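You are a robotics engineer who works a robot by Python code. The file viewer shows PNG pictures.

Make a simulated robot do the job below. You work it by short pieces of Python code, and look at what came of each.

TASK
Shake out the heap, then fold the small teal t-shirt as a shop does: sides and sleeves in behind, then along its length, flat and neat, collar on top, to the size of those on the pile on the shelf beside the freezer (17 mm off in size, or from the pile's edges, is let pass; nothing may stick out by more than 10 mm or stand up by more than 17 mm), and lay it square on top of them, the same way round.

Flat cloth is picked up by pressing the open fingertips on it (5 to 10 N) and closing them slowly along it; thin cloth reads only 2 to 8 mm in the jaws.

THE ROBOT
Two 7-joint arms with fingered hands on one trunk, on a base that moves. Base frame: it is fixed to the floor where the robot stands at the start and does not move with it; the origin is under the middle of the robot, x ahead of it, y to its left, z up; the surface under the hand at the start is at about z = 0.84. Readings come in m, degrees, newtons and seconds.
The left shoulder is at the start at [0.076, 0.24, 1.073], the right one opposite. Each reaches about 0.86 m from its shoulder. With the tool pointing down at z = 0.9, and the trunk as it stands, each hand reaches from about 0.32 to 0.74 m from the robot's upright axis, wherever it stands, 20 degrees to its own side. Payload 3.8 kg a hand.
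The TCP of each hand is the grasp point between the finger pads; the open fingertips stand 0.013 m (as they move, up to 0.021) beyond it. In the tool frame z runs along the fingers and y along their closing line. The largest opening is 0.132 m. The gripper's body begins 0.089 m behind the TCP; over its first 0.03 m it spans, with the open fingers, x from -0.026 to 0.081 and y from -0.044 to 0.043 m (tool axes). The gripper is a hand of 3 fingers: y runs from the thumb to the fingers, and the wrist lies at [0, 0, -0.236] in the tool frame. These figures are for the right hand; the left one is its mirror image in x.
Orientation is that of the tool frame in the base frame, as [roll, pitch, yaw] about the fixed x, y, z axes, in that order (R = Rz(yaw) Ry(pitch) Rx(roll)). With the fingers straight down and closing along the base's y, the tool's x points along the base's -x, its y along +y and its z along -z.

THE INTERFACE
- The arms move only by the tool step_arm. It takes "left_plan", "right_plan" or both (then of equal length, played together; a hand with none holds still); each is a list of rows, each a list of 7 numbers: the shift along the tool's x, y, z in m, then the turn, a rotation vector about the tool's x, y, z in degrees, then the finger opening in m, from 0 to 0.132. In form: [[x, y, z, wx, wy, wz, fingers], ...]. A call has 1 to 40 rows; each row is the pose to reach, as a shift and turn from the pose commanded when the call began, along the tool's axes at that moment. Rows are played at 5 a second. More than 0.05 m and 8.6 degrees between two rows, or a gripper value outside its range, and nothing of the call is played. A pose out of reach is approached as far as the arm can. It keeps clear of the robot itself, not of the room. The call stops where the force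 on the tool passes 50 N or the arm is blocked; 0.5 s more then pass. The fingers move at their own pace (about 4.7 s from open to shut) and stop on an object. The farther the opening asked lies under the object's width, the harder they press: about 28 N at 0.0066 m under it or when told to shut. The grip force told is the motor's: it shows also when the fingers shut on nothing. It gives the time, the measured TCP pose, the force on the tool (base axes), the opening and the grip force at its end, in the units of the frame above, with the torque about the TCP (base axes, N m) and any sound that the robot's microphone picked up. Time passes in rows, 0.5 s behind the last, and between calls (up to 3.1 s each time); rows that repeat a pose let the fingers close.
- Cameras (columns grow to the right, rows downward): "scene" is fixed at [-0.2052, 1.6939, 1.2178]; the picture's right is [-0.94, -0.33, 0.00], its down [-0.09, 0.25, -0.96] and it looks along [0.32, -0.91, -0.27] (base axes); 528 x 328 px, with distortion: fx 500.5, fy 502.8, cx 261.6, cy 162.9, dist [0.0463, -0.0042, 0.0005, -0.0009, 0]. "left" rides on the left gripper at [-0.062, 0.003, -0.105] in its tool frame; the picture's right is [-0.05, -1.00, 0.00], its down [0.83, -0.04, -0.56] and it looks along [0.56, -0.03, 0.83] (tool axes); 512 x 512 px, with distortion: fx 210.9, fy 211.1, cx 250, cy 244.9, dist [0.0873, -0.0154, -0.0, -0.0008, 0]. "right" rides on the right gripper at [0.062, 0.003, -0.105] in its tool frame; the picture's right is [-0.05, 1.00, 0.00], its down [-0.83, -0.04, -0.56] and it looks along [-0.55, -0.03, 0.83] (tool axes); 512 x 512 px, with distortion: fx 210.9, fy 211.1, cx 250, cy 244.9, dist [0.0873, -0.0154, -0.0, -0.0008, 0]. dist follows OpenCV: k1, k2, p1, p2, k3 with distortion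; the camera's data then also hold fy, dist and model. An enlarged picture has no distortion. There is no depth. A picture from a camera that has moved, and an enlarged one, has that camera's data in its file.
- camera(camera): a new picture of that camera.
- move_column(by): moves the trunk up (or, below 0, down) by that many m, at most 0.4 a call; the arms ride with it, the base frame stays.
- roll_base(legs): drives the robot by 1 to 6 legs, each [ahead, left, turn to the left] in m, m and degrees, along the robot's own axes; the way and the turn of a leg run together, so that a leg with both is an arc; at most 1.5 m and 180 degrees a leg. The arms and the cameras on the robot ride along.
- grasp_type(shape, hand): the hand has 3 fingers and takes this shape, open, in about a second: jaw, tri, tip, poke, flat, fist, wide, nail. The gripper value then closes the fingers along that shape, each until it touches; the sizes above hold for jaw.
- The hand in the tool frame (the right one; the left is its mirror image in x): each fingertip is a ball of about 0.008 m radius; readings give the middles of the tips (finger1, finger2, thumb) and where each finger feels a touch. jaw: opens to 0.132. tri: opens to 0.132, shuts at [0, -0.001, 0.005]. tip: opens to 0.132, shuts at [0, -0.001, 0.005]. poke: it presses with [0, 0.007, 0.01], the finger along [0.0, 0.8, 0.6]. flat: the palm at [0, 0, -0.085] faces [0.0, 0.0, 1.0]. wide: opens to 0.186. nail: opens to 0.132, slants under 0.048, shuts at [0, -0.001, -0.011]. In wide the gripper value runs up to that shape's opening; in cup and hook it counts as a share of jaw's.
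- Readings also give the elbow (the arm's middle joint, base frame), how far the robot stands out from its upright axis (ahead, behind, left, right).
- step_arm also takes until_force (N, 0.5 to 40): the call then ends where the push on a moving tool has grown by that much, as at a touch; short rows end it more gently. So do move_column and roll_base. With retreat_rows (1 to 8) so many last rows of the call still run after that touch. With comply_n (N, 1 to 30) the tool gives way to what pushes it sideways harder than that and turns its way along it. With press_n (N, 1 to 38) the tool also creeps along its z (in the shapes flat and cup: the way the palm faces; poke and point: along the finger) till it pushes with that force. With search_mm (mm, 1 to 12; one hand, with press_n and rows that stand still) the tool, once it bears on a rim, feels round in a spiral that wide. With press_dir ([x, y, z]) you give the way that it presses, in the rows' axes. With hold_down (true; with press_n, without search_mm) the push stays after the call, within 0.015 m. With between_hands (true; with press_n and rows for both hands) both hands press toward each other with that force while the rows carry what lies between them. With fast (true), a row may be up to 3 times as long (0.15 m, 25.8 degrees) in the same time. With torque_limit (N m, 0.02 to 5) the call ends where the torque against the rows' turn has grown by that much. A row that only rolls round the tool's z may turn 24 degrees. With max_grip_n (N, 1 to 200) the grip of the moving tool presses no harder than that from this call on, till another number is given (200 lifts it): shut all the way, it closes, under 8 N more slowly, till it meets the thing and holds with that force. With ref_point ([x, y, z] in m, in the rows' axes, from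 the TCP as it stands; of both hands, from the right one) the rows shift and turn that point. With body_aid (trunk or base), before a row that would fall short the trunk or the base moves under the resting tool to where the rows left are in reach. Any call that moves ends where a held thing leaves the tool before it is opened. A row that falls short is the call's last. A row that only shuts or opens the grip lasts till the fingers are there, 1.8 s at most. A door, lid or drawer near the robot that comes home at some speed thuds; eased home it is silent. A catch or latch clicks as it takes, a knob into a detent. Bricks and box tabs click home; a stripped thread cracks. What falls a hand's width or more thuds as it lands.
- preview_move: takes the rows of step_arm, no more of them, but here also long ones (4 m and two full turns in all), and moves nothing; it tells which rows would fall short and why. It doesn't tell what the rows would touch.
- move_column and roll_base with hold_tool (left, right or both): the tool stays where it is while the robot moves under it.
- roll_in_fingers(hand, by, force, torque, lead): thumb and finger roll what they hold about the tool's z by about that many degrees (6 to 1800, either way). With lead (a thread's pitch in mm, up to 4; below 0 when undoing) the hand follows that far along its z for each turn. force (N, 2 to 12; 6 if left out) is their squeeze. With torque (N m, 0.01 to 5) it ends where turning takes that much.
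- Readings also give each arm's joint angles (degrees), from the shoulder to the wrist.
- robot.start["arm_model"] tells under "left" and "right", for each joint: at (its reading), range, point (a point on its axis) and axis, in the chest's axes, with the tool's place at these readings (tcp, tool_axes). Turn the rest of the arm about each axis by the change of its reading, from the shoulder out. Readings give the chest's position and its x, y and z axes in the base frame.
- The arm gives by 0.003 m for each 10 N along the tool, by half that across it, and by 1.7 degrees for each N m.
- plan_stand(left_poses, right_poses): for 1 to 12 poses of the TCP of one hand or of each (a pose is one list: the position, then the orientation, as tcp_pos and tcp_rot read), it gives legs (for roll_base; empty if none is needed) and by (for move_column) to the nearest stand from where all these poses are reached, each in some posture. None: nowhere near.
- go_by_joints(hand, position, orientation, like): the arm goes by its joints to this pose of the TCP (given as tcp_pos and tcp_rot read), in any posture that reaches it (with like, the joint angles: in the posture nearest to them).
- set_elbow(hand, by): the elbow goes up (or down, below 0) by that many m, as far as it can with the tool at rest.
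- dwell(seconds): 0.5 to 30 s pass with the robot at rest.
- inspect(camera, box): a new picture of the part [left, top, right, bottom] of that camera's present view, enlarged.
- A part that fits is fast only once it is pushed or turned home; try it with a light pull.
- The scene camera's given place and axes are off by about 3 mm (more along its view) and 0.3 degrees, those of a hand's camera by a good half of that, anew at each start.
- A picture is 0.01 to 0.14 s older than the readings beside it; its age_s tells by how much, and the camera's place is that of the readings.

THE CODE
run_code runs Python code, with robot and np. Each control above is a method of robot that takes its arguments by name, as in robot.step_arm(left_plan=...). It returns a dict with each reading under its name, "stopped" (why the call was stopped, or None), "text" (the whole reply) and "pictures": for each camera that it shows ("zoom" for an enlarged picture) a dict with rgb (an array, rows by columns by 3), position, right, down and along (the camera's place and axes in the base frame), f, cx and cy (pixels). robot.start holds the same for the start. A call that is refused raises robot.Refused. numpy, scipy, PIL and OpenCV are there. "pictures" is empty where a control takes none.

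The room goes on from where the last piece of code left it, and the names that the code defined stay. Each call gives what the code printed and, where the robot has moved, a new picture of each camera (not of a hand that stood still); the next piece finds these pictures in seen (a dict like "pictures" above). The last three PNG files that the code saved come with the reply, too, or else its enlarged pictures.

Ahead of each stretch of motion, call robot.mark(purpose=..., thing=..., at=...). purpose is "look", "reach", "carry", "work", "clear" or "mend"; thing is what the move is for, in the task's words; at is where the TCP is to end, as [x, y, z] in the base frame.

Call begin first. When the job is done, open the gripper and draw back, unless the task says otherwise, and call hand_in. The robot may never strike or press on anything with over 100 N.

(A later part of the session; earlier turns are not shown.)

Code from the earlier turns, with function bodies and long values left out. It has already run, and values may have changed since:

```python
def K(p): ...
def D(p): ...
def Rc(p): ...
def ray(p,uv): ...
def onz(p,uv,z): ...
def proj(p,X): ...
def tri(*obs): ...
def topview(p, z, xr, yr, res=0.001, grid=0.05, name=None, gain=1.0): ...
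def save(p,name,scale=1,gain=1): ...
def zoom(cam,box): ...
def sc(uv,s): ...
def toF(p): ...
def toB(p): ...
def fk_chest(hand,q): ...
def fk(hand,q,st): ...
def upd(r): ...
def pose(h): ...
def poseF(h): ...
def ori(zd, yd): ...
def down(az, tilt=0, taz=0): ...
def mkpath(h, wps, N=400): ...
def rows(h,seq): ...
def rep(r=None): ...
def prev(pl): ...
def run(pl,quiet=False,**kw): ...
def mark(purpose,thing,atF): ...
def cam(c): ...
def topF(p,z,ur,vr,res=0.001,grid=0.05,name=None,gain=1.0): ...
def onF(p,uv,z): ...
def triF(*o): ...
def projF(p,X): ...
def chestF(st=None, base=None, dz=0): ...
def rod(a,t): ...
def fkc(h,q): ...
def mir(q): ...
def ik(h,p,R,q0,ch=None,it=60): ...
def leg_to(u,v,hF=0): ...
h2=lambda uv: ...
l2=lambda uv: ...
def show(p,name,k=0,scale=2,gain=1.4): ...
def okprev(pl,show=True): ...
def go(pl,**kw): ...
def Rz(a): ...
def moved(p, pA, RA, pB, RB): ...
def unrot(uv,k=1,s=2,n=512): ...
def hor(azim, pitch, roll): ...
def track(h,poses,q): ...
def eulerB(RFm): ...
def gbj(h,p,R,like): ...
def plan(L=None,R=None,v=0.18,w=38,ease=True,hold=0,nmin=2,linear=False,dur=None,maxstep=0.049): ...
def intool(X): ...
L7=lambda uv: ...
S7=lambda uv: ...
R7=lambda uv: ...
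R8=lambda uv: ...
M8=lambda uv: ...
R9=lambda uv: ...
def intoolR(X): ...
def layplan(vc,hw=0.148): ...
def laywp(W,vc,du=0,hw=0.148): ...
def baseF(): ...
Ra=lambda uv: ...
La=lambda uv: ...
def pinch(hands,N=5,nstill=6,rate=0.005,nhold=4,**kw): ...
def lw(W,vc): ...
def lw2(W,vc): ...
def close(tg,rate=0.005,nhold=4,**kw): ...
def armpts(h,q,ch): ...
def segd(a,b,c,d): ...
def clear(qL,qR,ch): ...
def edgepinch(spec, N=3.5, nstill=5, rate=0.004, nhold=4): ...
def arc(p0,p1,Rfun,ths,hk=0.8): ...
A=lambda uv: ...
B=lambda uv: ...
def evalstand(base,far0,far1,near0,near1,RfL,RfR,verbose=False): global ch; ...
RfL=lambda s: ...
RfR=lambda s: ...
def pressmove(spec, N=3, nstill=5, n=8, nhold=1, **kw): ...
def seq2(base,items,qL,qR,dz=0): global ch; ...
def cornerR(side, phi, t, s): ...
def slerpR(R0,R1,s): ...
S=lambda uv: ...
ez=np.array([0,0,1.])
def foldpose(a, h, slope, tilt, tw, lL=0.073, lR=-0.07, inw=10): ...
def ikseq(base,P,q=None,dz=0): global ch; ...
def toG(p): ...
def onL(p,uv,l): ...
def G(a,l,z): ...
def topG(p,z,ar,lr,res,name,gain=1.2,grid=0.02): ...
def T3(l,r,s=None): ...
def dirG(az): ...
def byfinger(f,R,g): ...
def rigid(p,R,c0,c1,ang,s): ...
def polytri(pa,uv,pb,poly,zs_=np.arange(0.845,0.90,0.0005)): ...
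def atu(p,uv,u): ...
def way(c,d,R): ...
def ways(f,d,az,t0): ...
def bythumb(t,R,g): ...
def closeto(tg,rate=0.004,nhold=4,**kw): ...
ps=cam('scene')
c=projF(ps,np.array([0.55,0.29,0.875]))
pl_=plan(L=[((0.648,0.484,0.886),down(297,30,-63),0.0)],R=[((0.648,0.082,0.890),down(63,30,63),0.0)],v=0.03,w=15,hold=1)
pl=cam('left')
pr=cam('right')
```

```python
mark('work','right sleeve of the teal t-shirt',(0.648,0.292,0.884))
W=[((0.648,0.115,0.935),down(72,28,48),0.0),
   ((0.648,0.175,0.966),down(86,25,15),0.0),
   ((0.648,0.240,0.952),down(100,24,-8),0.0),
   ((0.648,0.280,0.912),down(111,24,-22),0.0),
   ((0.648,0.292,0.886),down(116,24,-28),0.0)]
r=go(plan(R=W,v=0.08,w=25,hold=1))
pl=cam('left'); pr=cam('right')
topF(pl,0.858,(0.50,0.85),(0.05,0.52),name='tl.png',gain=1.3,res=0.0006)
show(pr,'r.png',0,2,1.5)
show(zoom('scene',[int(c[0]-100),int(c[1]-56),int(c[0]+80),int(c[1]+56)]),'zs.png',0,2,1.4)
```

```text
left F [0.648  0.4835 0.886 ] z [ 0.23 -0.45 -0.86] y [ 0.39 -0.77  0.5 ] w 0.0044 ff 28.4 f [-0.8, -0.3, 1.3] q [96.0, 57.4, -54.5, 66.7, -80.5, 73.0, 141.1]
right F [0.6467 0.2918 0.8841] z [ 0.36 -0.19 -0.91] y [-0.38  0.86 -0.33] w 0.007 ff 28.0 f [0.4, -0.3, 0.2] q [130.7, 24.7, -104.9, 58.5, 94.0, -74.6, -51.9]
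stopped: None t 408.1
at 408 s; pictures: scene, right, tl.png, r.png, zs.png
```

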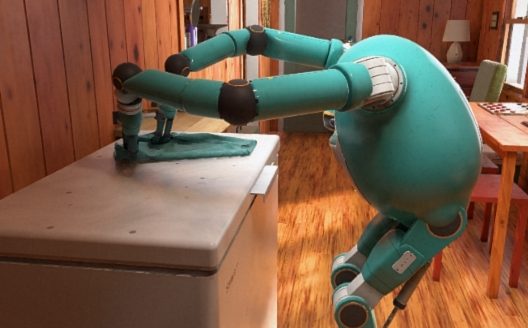

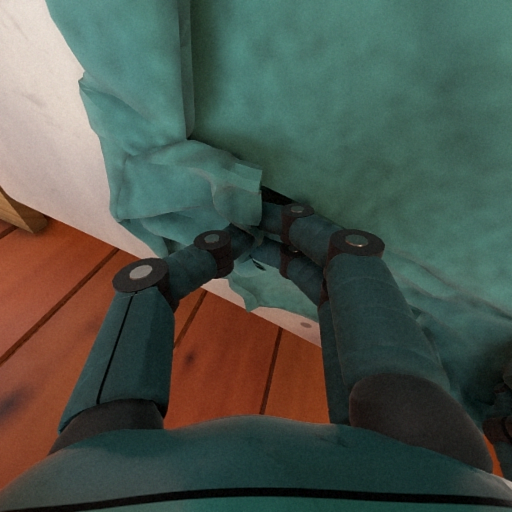

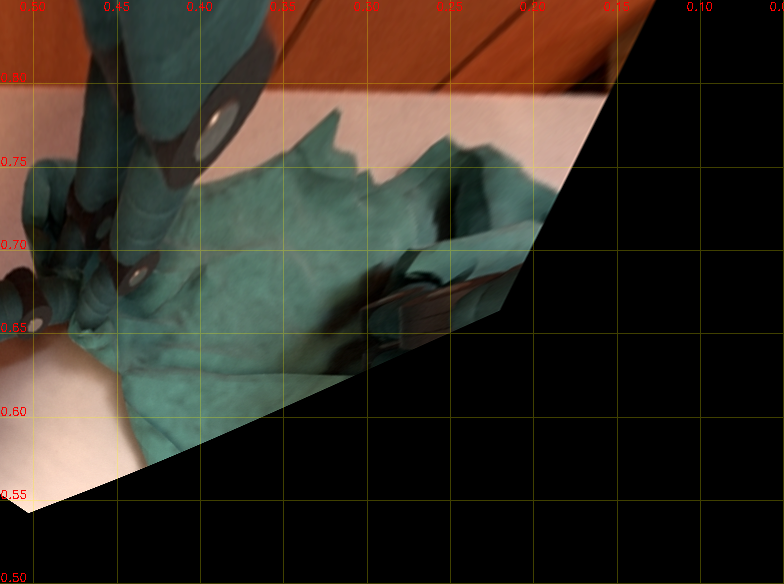

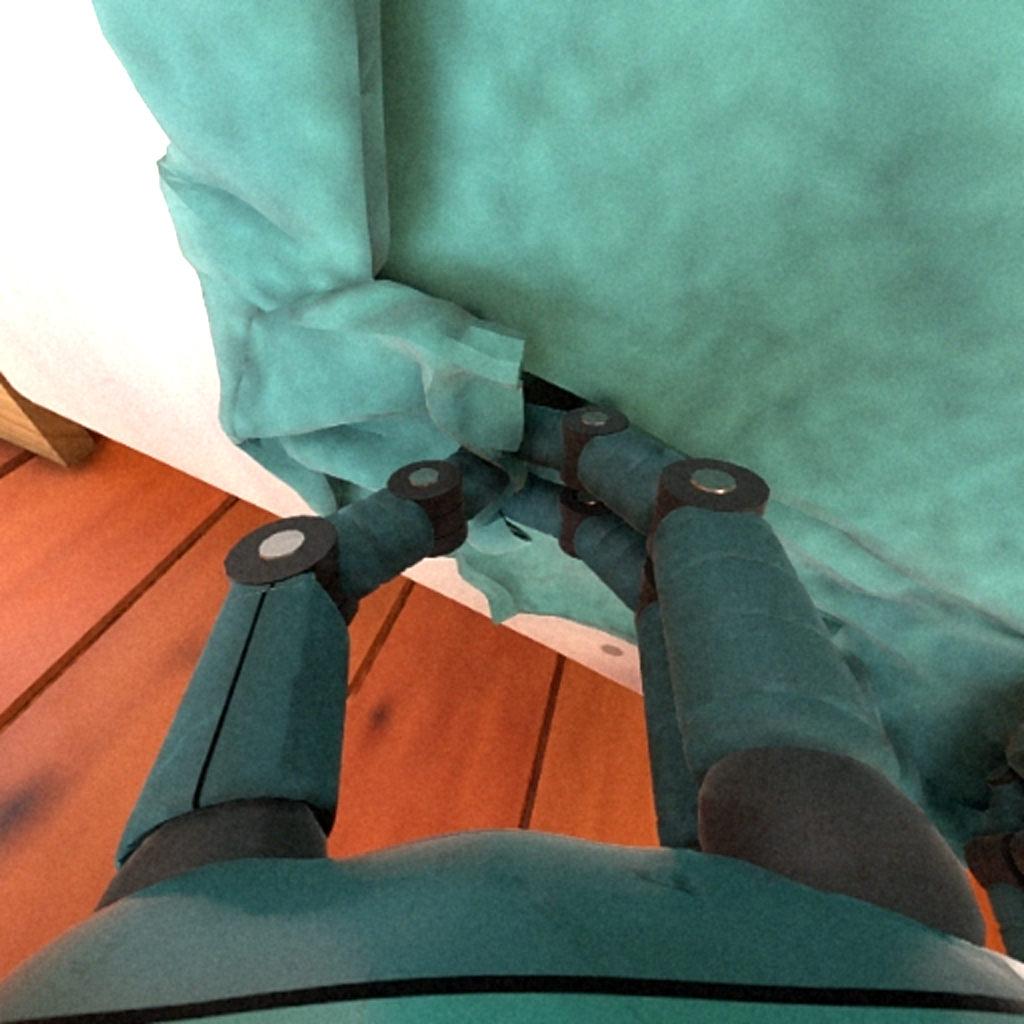

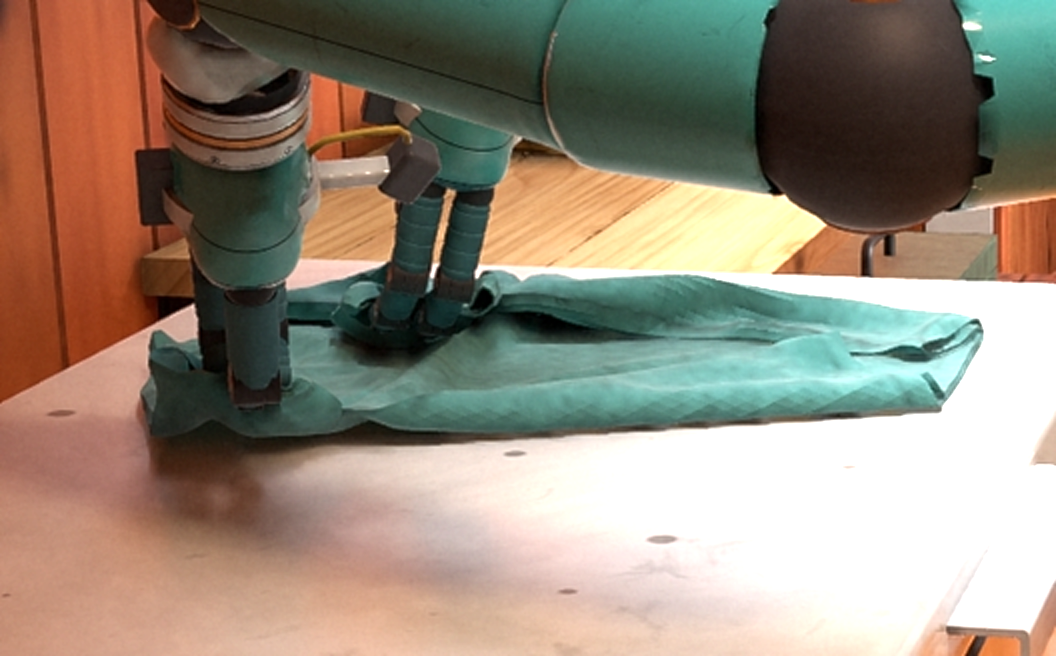

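```python
topF(pr,0.862,(0.45,0.82),(0.08,0.48),name='tr.png',gain=1.3,res=0.0005)
zr=zoom('right',[60,50,290,290]); show(zr,'r.png',0,2,1.5)
zl=zoom('left',[0,40,170,210]); show(zl,'l.png',0,2,1.8)
```

```text
at 408 s; pictures: tr.png, r.png, l.png
```

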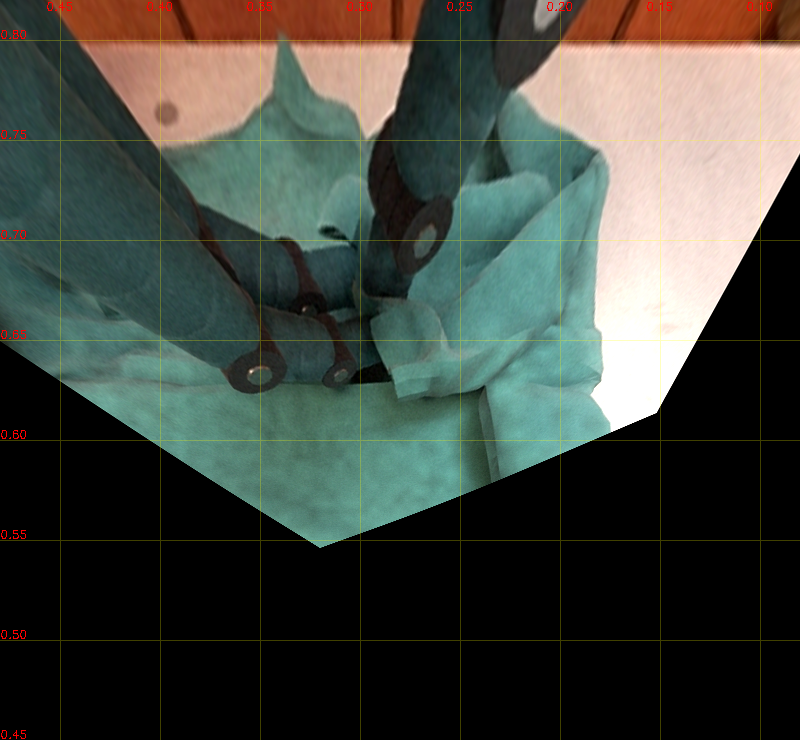

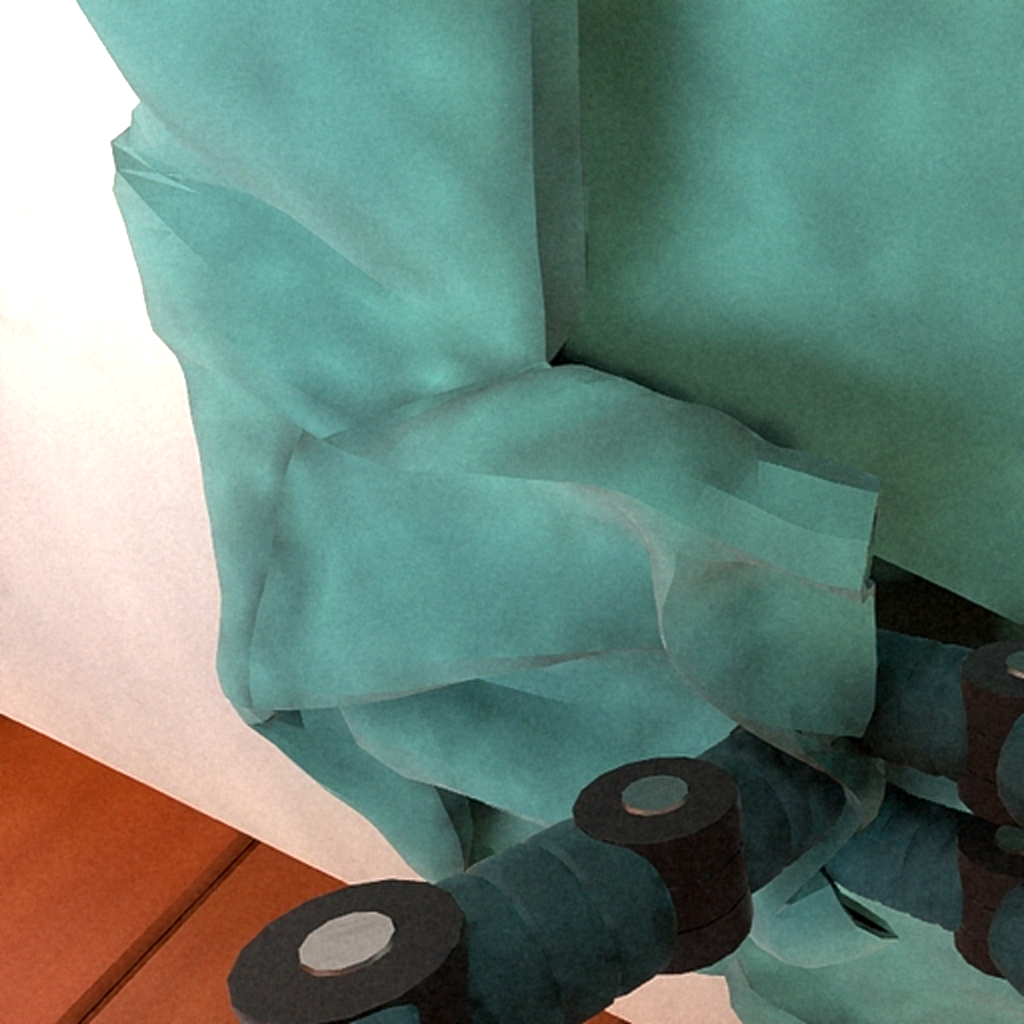

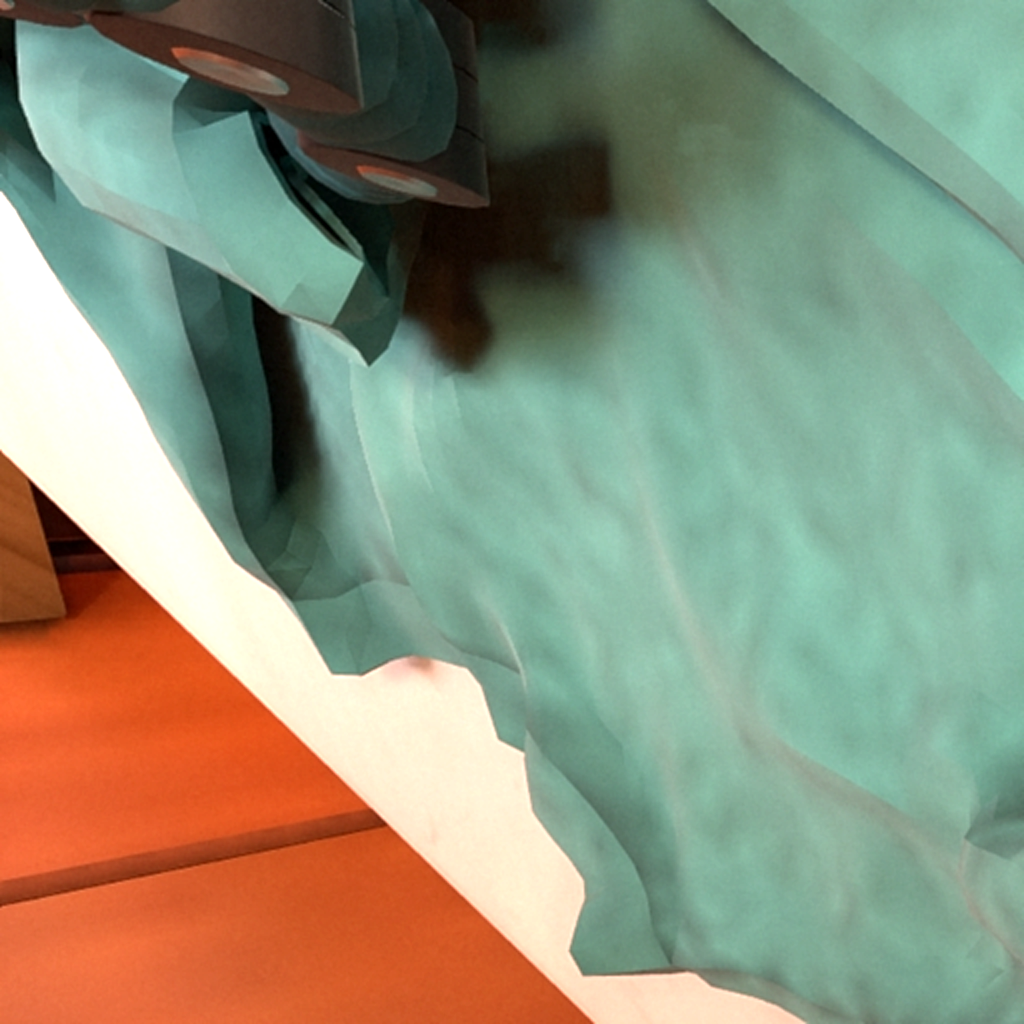

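```python
W=[((0.652,0.280,0.925),down(108,25,-15),0.0),((0.660,0.290,0.950),down(105,27,-10),0.0)]
r=go(plan(R=W,v=0.05,w=20,hold=1))
pl=cam('left'); pr=cam('right')
topF(pr,0.858,(0.45,0.82),(0.08,0.48),name='tr.png',gain=1.3,res=0.0005)
zl=zoom('left',[0,40,170,210]); show(zl,'l.png',0,2,1.8)
show(zoom('scene',[int(c[0]-100),int(c[1]-56),int(c[0]+80),int(c[1]+56)]),'zs.png',0,2,1.4)
```

```text
left F [0.648  0.4833 0.8859] z [ 0.23 -0.45 -0.86] y [ 0.39 -0.77  0.5 ] w 0.0044 ff 28.3 f [-0.6, 0.0, 1.5] q [95.8, 57.3, -54.5, 66.6, -80.5, 72.9, 141.0]
right F [0.6603 0.2892 0.9507] z [ 0.45 -0.08 -0.89] y [-0.21  0.96 -0.19] w 0.007 ff 28.5 f [0.3, -1.0, 0.1] q [135.4, 32.4, -102.7, 65.7, 93.0, -70.6, -39.2]
stopped: None t 410.8
at 411 s; pictures: scene, right, tr.png, l.png, zs.png
```

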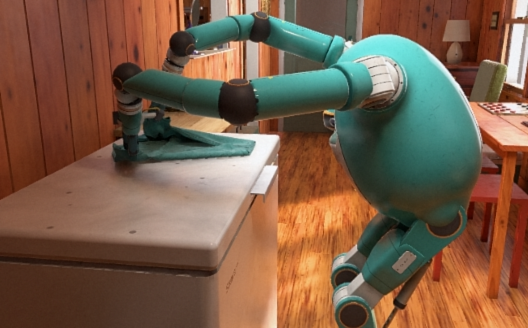

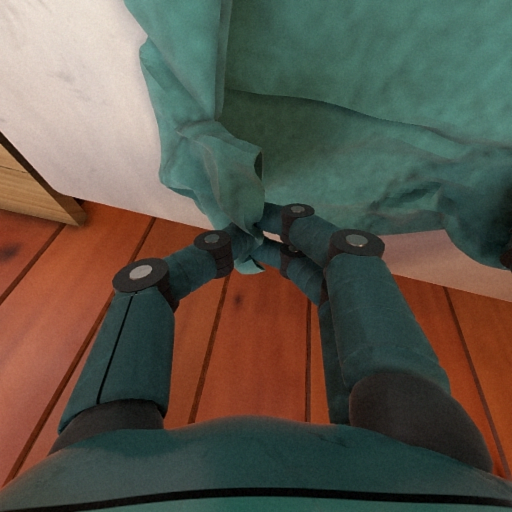

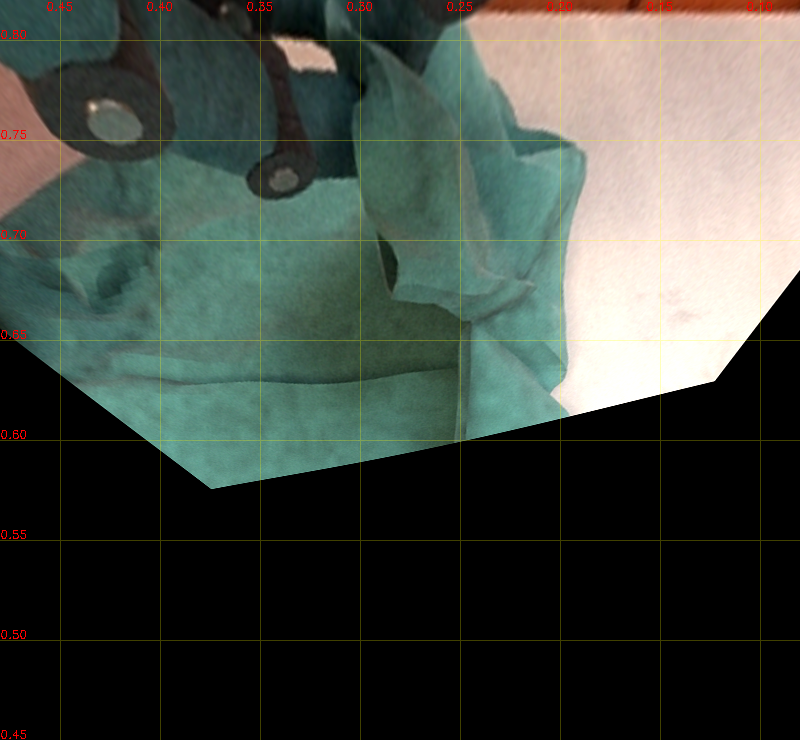

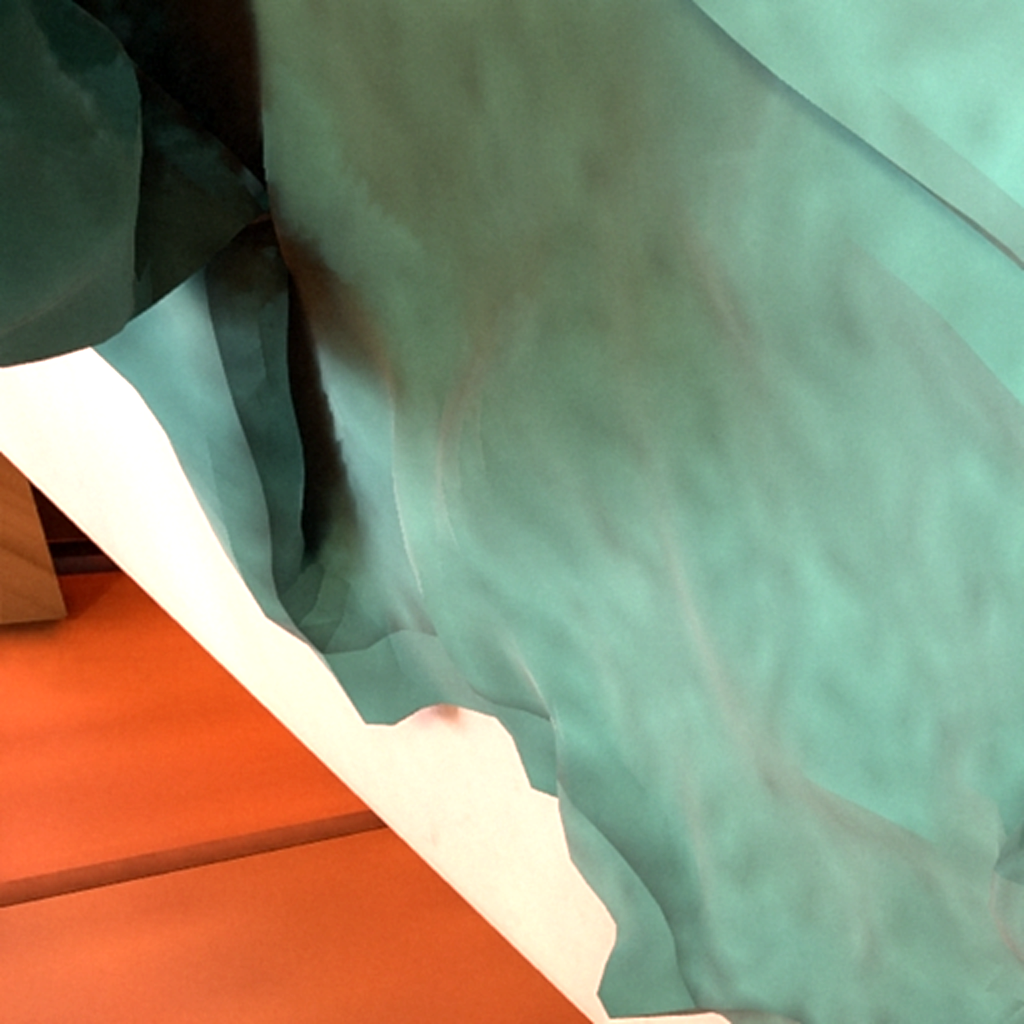

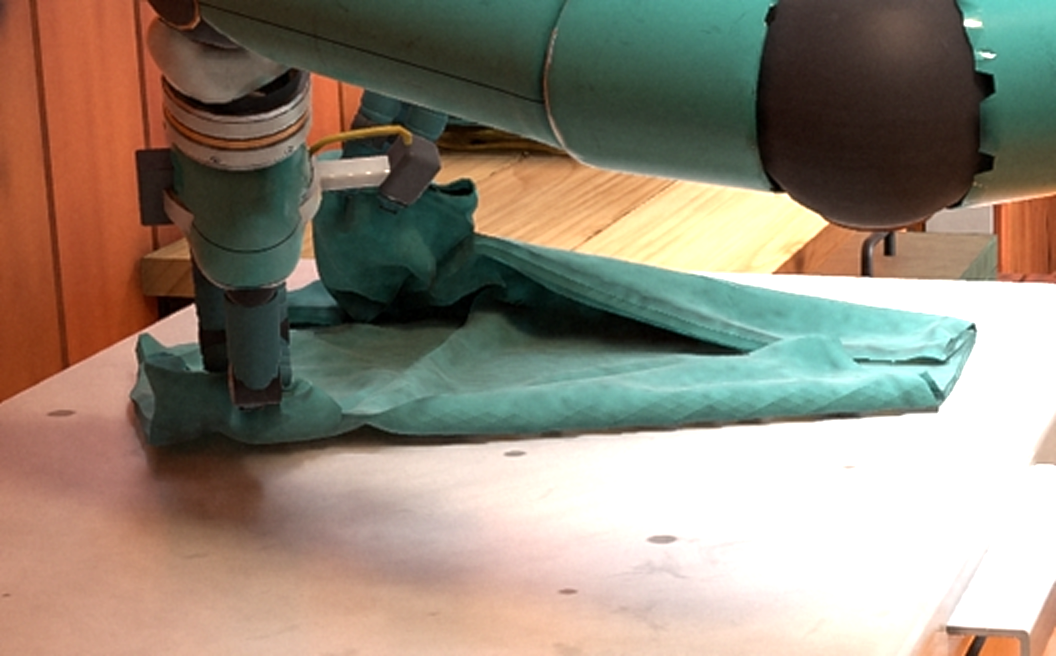

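```python
mark('mend','right sleeve of the teal t-shirt',(0.655,0.074,0.880))
W=[((0.655,0.22,0.945),down(92,26,5),0.0),((0.655,0.14,0.925),down(75,26,35),0.0),((0.655,0.092,0.890),down(63,28,60),0.0),((0.655,0.074,0.880),down(60,30,62),0.0)]
r=go(plan(R=W,v=0.08,w=25,hold=2))
pl=cam('left'); pr=cam('right')
topF(pr,0.858,(0.50,0.85),(0.05,0.52),name='tr.png',gain=1.2,res=0.0006)
zl=zoom('left',[0,40,170,210]); show(zl,'l.png',0,2,1.8)
show(zoom('scene',[int(c[0]-100),int(c[1]-56),int(c[0]+80),int(c[1]+56)]),'zs.png',0,2,1.4)
```

```text
left F [0.6479 0.4836 0.8855] z [ 0.23 -0.45 -0.86] y [ 0.39 -0.77  0.5 ] w 0.0044 ff 27.5 f [-0.5, -0.2, 1.0] q [95.9, 57.4, -54.5, 66.7, -80.5, 73.0, 141.1]
right F [0.6551 0.0749 0.8803] z [ 0.24  0.44 -0.87] y [0.44 0.75 0.5 ] w 0.007 ff 28.6 f [0.5, -0.4, 0.1] q [112.0, 70.8, -90.7, 75.3, 121.6, -54.2, -36.9]
stopped: None t 414.7
at 415 s; pictures: scene, right, tr.png, l.png, zs.png
```

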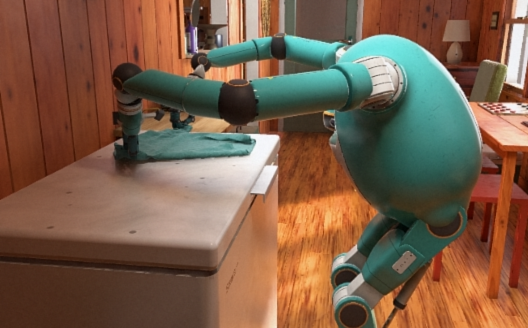

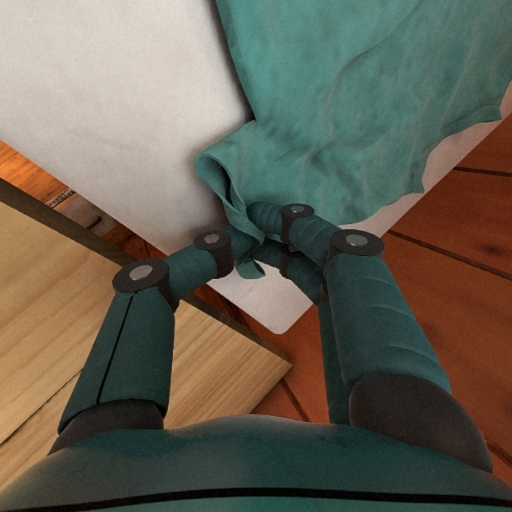

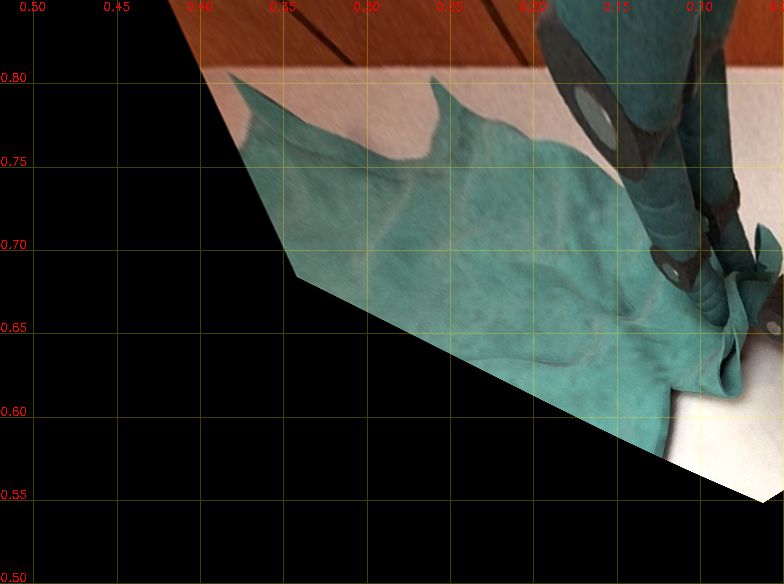

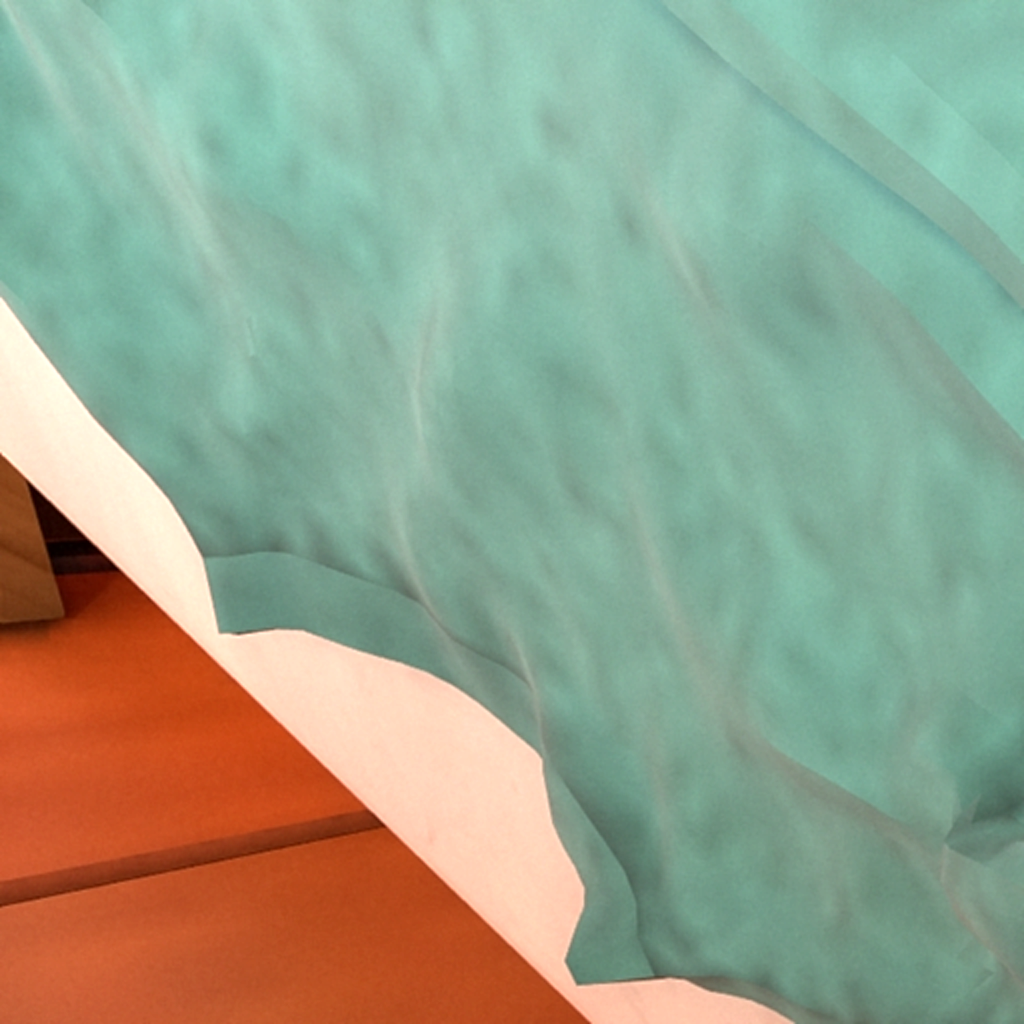

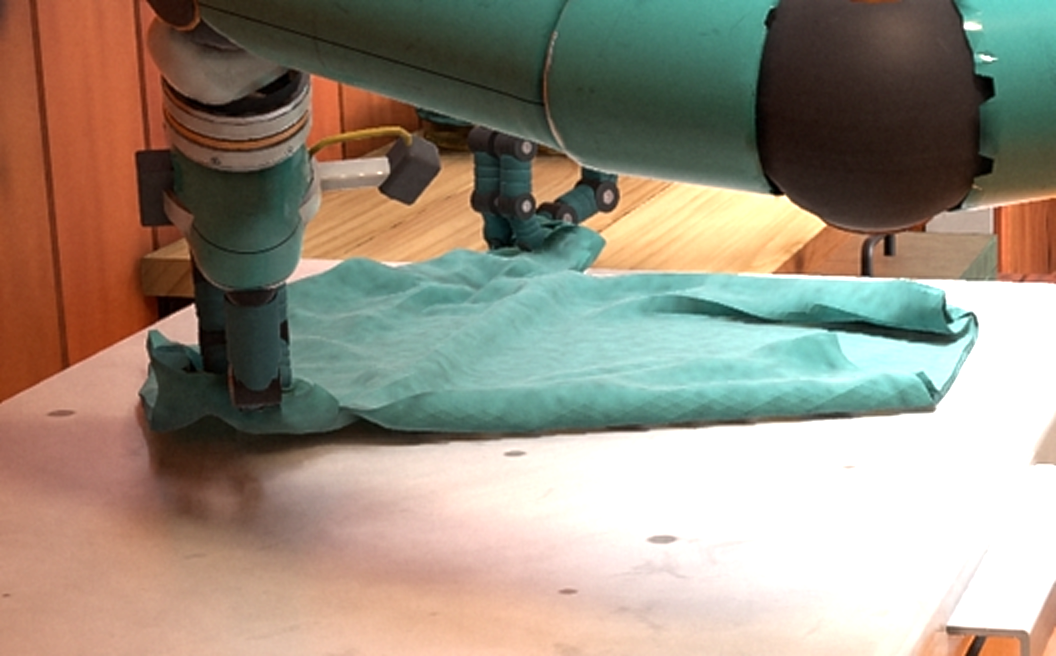

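```python
mark('work','right sleeve of the teal t-shirt',(0.654,0.325,0.89))
W=[((0.657,0.092,0.906),down(64,28,55),0.0),
   ((0.658,0.130,0.921),down(74,26,35),0.0),
   ((0.658,0.195,0.922),down(90,25,8),0.0),
   ((0.656,0.260,0.919),down(104,26,-12),0.0),
   ((0.654,0.312,0.905),down(114,27,-20),0.0)]
r=go(plan(R=W,v=0.08,w=25,hold=1))
pl=cam('left'); pr=cam('right')
topF(pr,0.862,(0.45,0.82),(0.08,0.48),name='tr.png',gain=1.3,res=0.0005)
zl=zoom('left',[0,40,170,210]); show(zl,'l.png',0,2,1.8)
show(zoom('scene',[int(c[0]-100),int(c[1]-56),int(c[0]+80),int(c[1]+56)]),'zs.png',0,2,1.4)
```

```text
left F [0.6479 0.4834 0.8857] z [ 0.23 -0.45 -0.86] y [ 0.39 -0.77  0.5 ] w 0.0044 ff 28.0 f [-0.3, -0.3, 1.1] q [96.0, 57.5, -54.4, 66.8, -80.5, 73.0, 141.1]
right F [0.6536 0.3114 0.904 ] z [ 0.43 -0.15 -0.89] y [-0.34  0.89 -0.31] w 0.007 ff 28.3 f [0.2, -0.8, -0.1] q [132.3, 24.4, -103.9, 59.4, 91.3, -72.7, -46.8]
stopped: None t 419.3
at 419 s; pictures: scene, right, tr.png, l.png, zs.png
```

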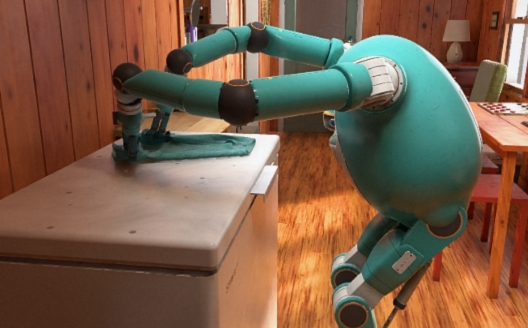

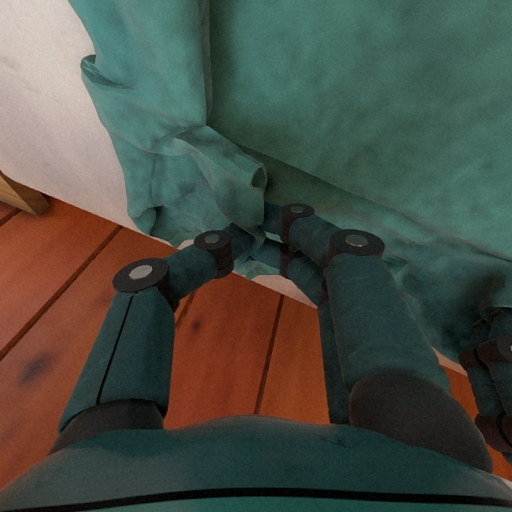

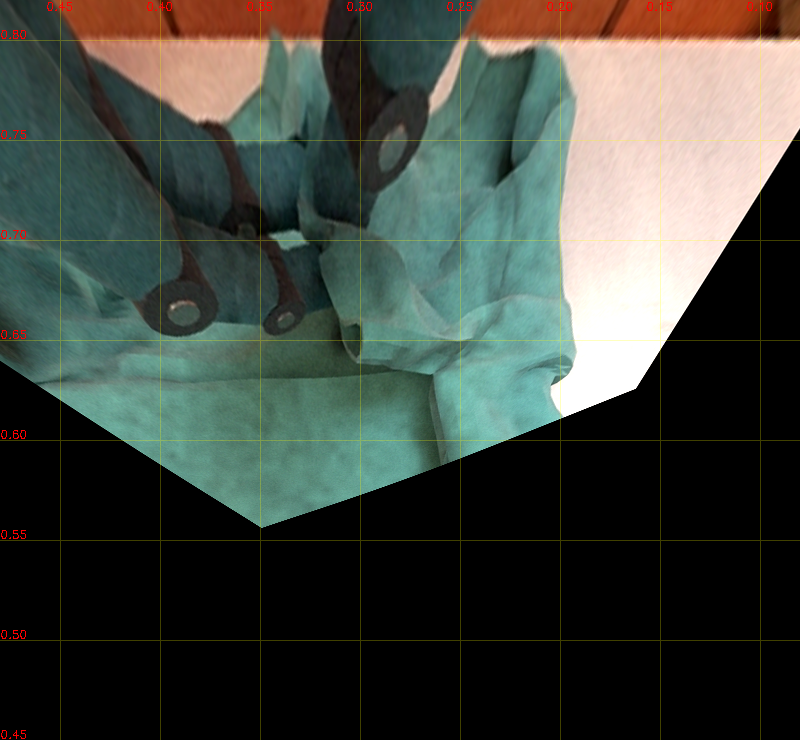

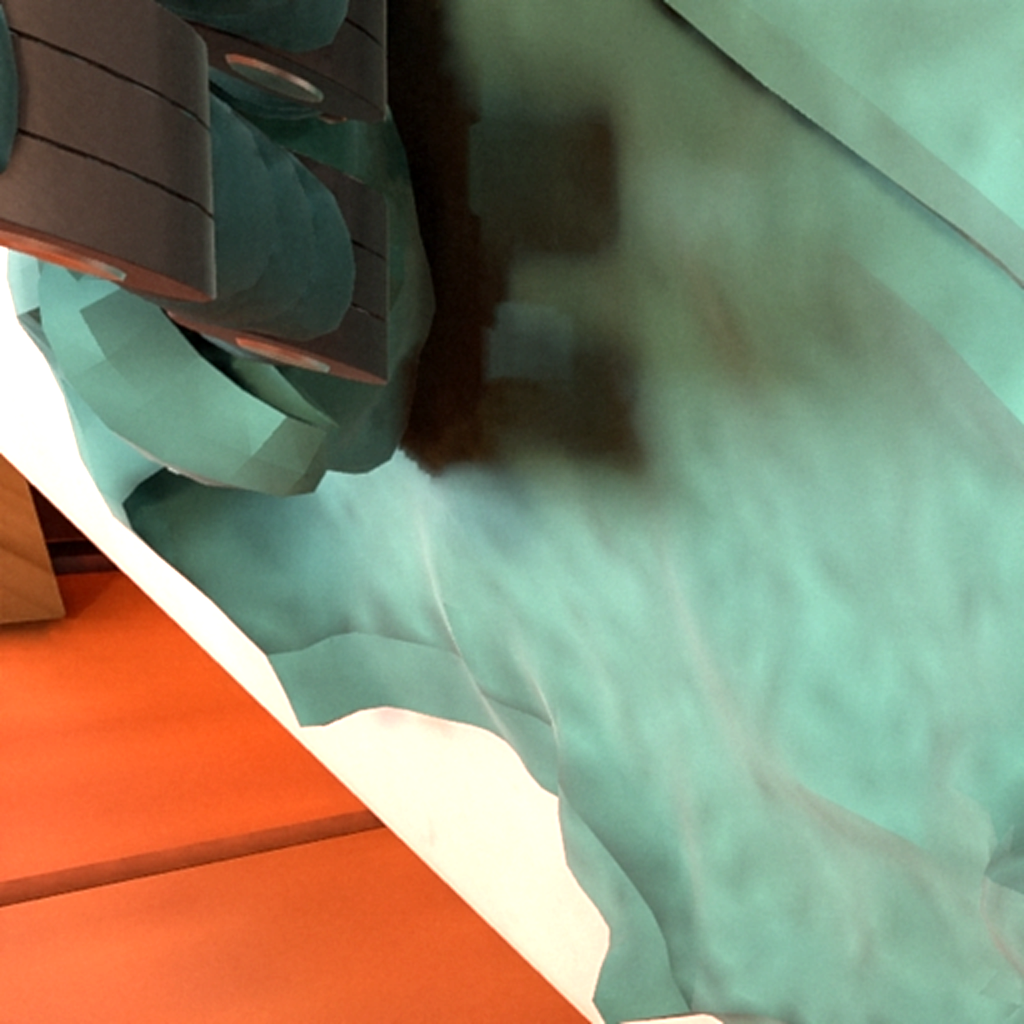

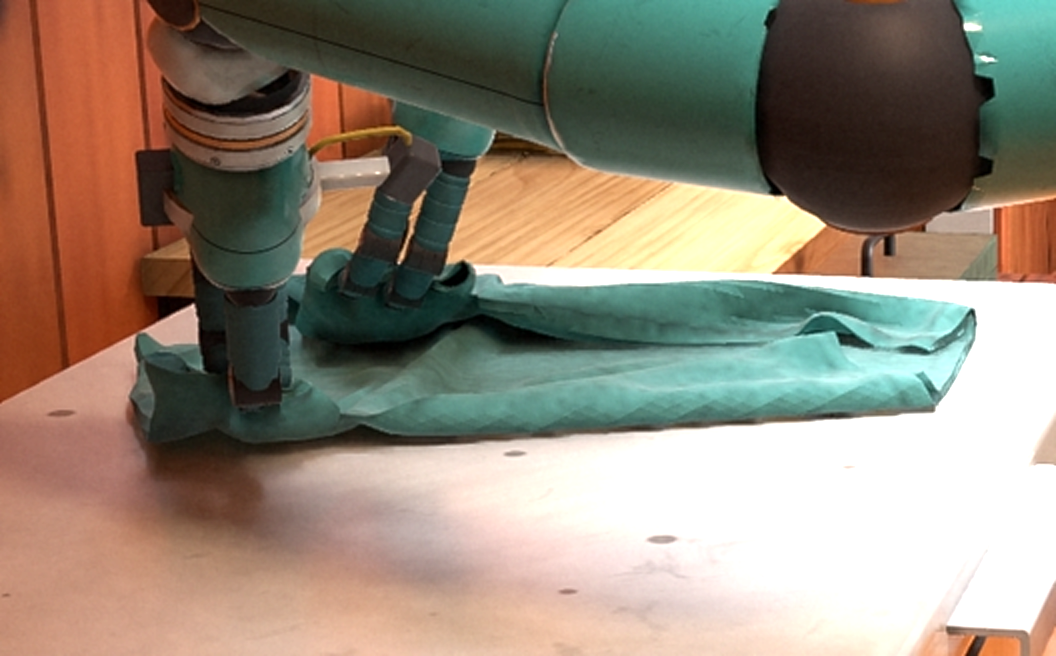

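```python
W=[((0.650,0.332,0.902),down(116,26,-20),0.0),((0.645,0.348,0.884),down(118,26,-22),0.0)]
r=go(plan(R=W,v=0.04,w=25,hold=1))
pl=cam('left'); pr=cam('right')
topF(pr,0.862,(0.45,0.82),(0.08,0.48),name='tr.png',gain=1.3,res=0.0005)
zl=zoom('left',[0,40,170,210]); show(zl,'l.png',0,2,1.8)
show(zoom('scene',[int(c[0]-100),int(c[1]-56),int(c[0]+80),int(c[1]+56)]),'zs.png',0,2,1.4)
```

```text
left F [0.6479 0.4835 0.8856] z [ 0.23 -0.45 -0.86] y [ 0.39 -0.77  0.5 ] w 0.0044 ff 28.0 f [-0.3, -0.4, 1.1] q [96.0, 57.5, -54.4, 66.8, -80.5, 73.0, 141.1]
right F [0.6459 0.3484 0.8844] z [ 0.41 -0.16 -0.9 ] y [-0.39  0.86 -0.34] w 0.007 ff 27.4 f [0.4, -0.8, 0.2] q [130.1, 16.3, -102.5, 50.0, 91.5, -74.6, -52.1]
stopped: None t 421.3
at 421 s; pictures: scene, right, tr.png, l.png, zs.png
```

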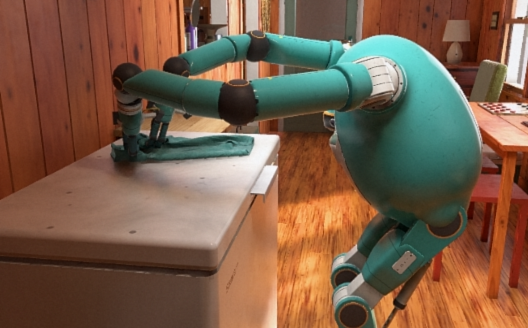

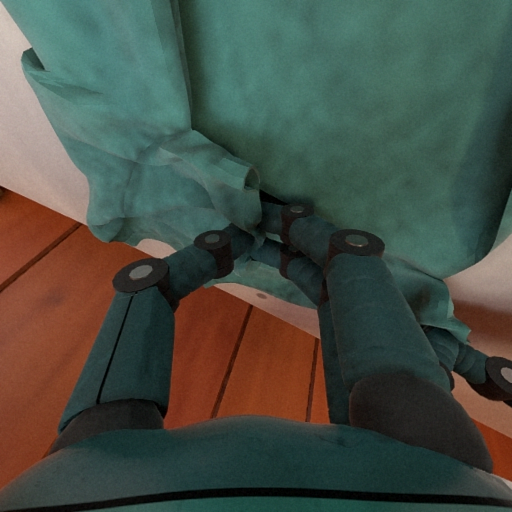

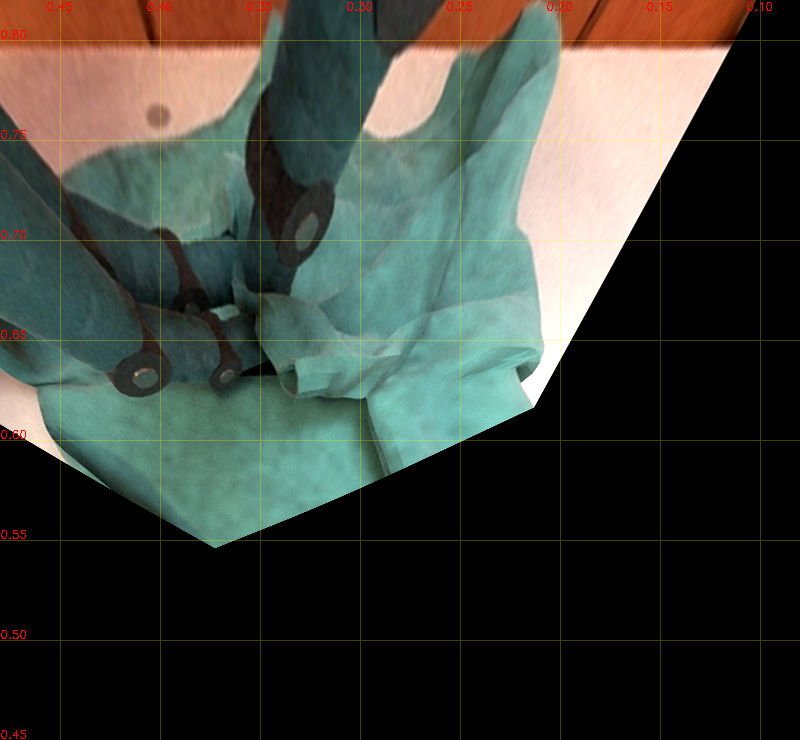

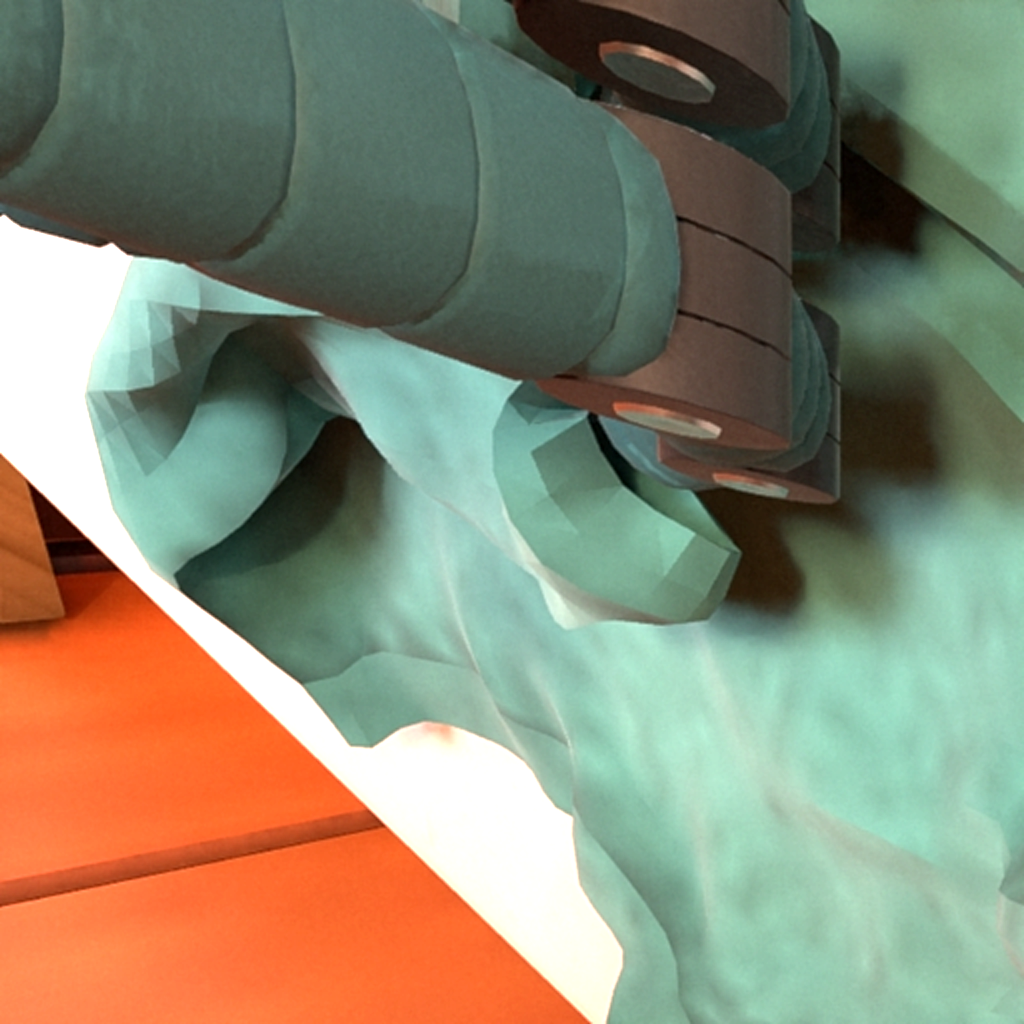

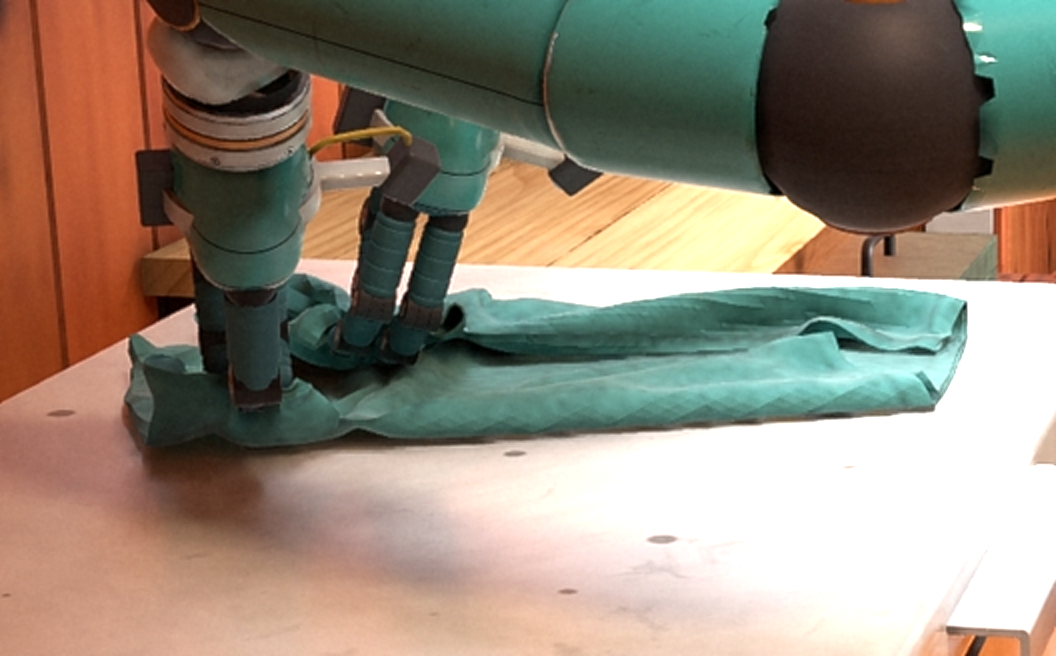

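```python
mark('clear','right sleeve of the teal t-shirt',(0.60,0.16,1.0))
p,R=poseF('right'); yv=R[:,1].copy(); yv[2]=0; yv/=np.linalg.norm(yv)
W=[(p+0.010*yv+0.002*ez,down(118,18,-15),0.022),(p+0.016*yv+0.020*ez-np.array([0.004,0,0]),down(118,18,-12),0.034),((0.62,0.30,0.965),down(115,15,0),0.05),((0.60,0.17,1.0),down(110,8,0),0.07)]
pl_=plan(R=W,dur=[1.0,0.6,0.8,1.2],hold=1)
r=go(pl_)
pr=cam('right')
topF(pr,0.862,(0.40,0.84),(0.06,0.52),name='tr.png',gain=1.2,res=0.0005)
zl=zoom('left',[0,0,230,230]); show(zl,'l.png',0,2,1.6)
show(zoom('scene',[int(c[0]-100),int(c[1]-56),int(c[0]+80),int(c[1]+56)]),'zs.png',0,2,1.4)
```

```text
left F [0.6478 0.4836 0.8855] z [ 0.23 -0.45 -0.86] y [ 0.39 -0.77  0.5 ] w 0.0044 ff 27.9 f [-0.6, 0.1, 1.1] q [95.9, 57.4, -54.5, 66.7, -80.5, 73.0, 141.1]
right F [0.6004 0.1703 1.0008] z [ 0.14 -0.   -0.99] y [-0.34  0.94 -0.05] w 0.0692 ff 0.0 f [0.4, -0.9, 0.3] q [135.7, 53.4, -94.9, 75.0, 108.6, -85.0, -58.6]
stopped: None t 426.0
at 426 s; pictures: scene, right, tr.png, l.png, zs.png
```

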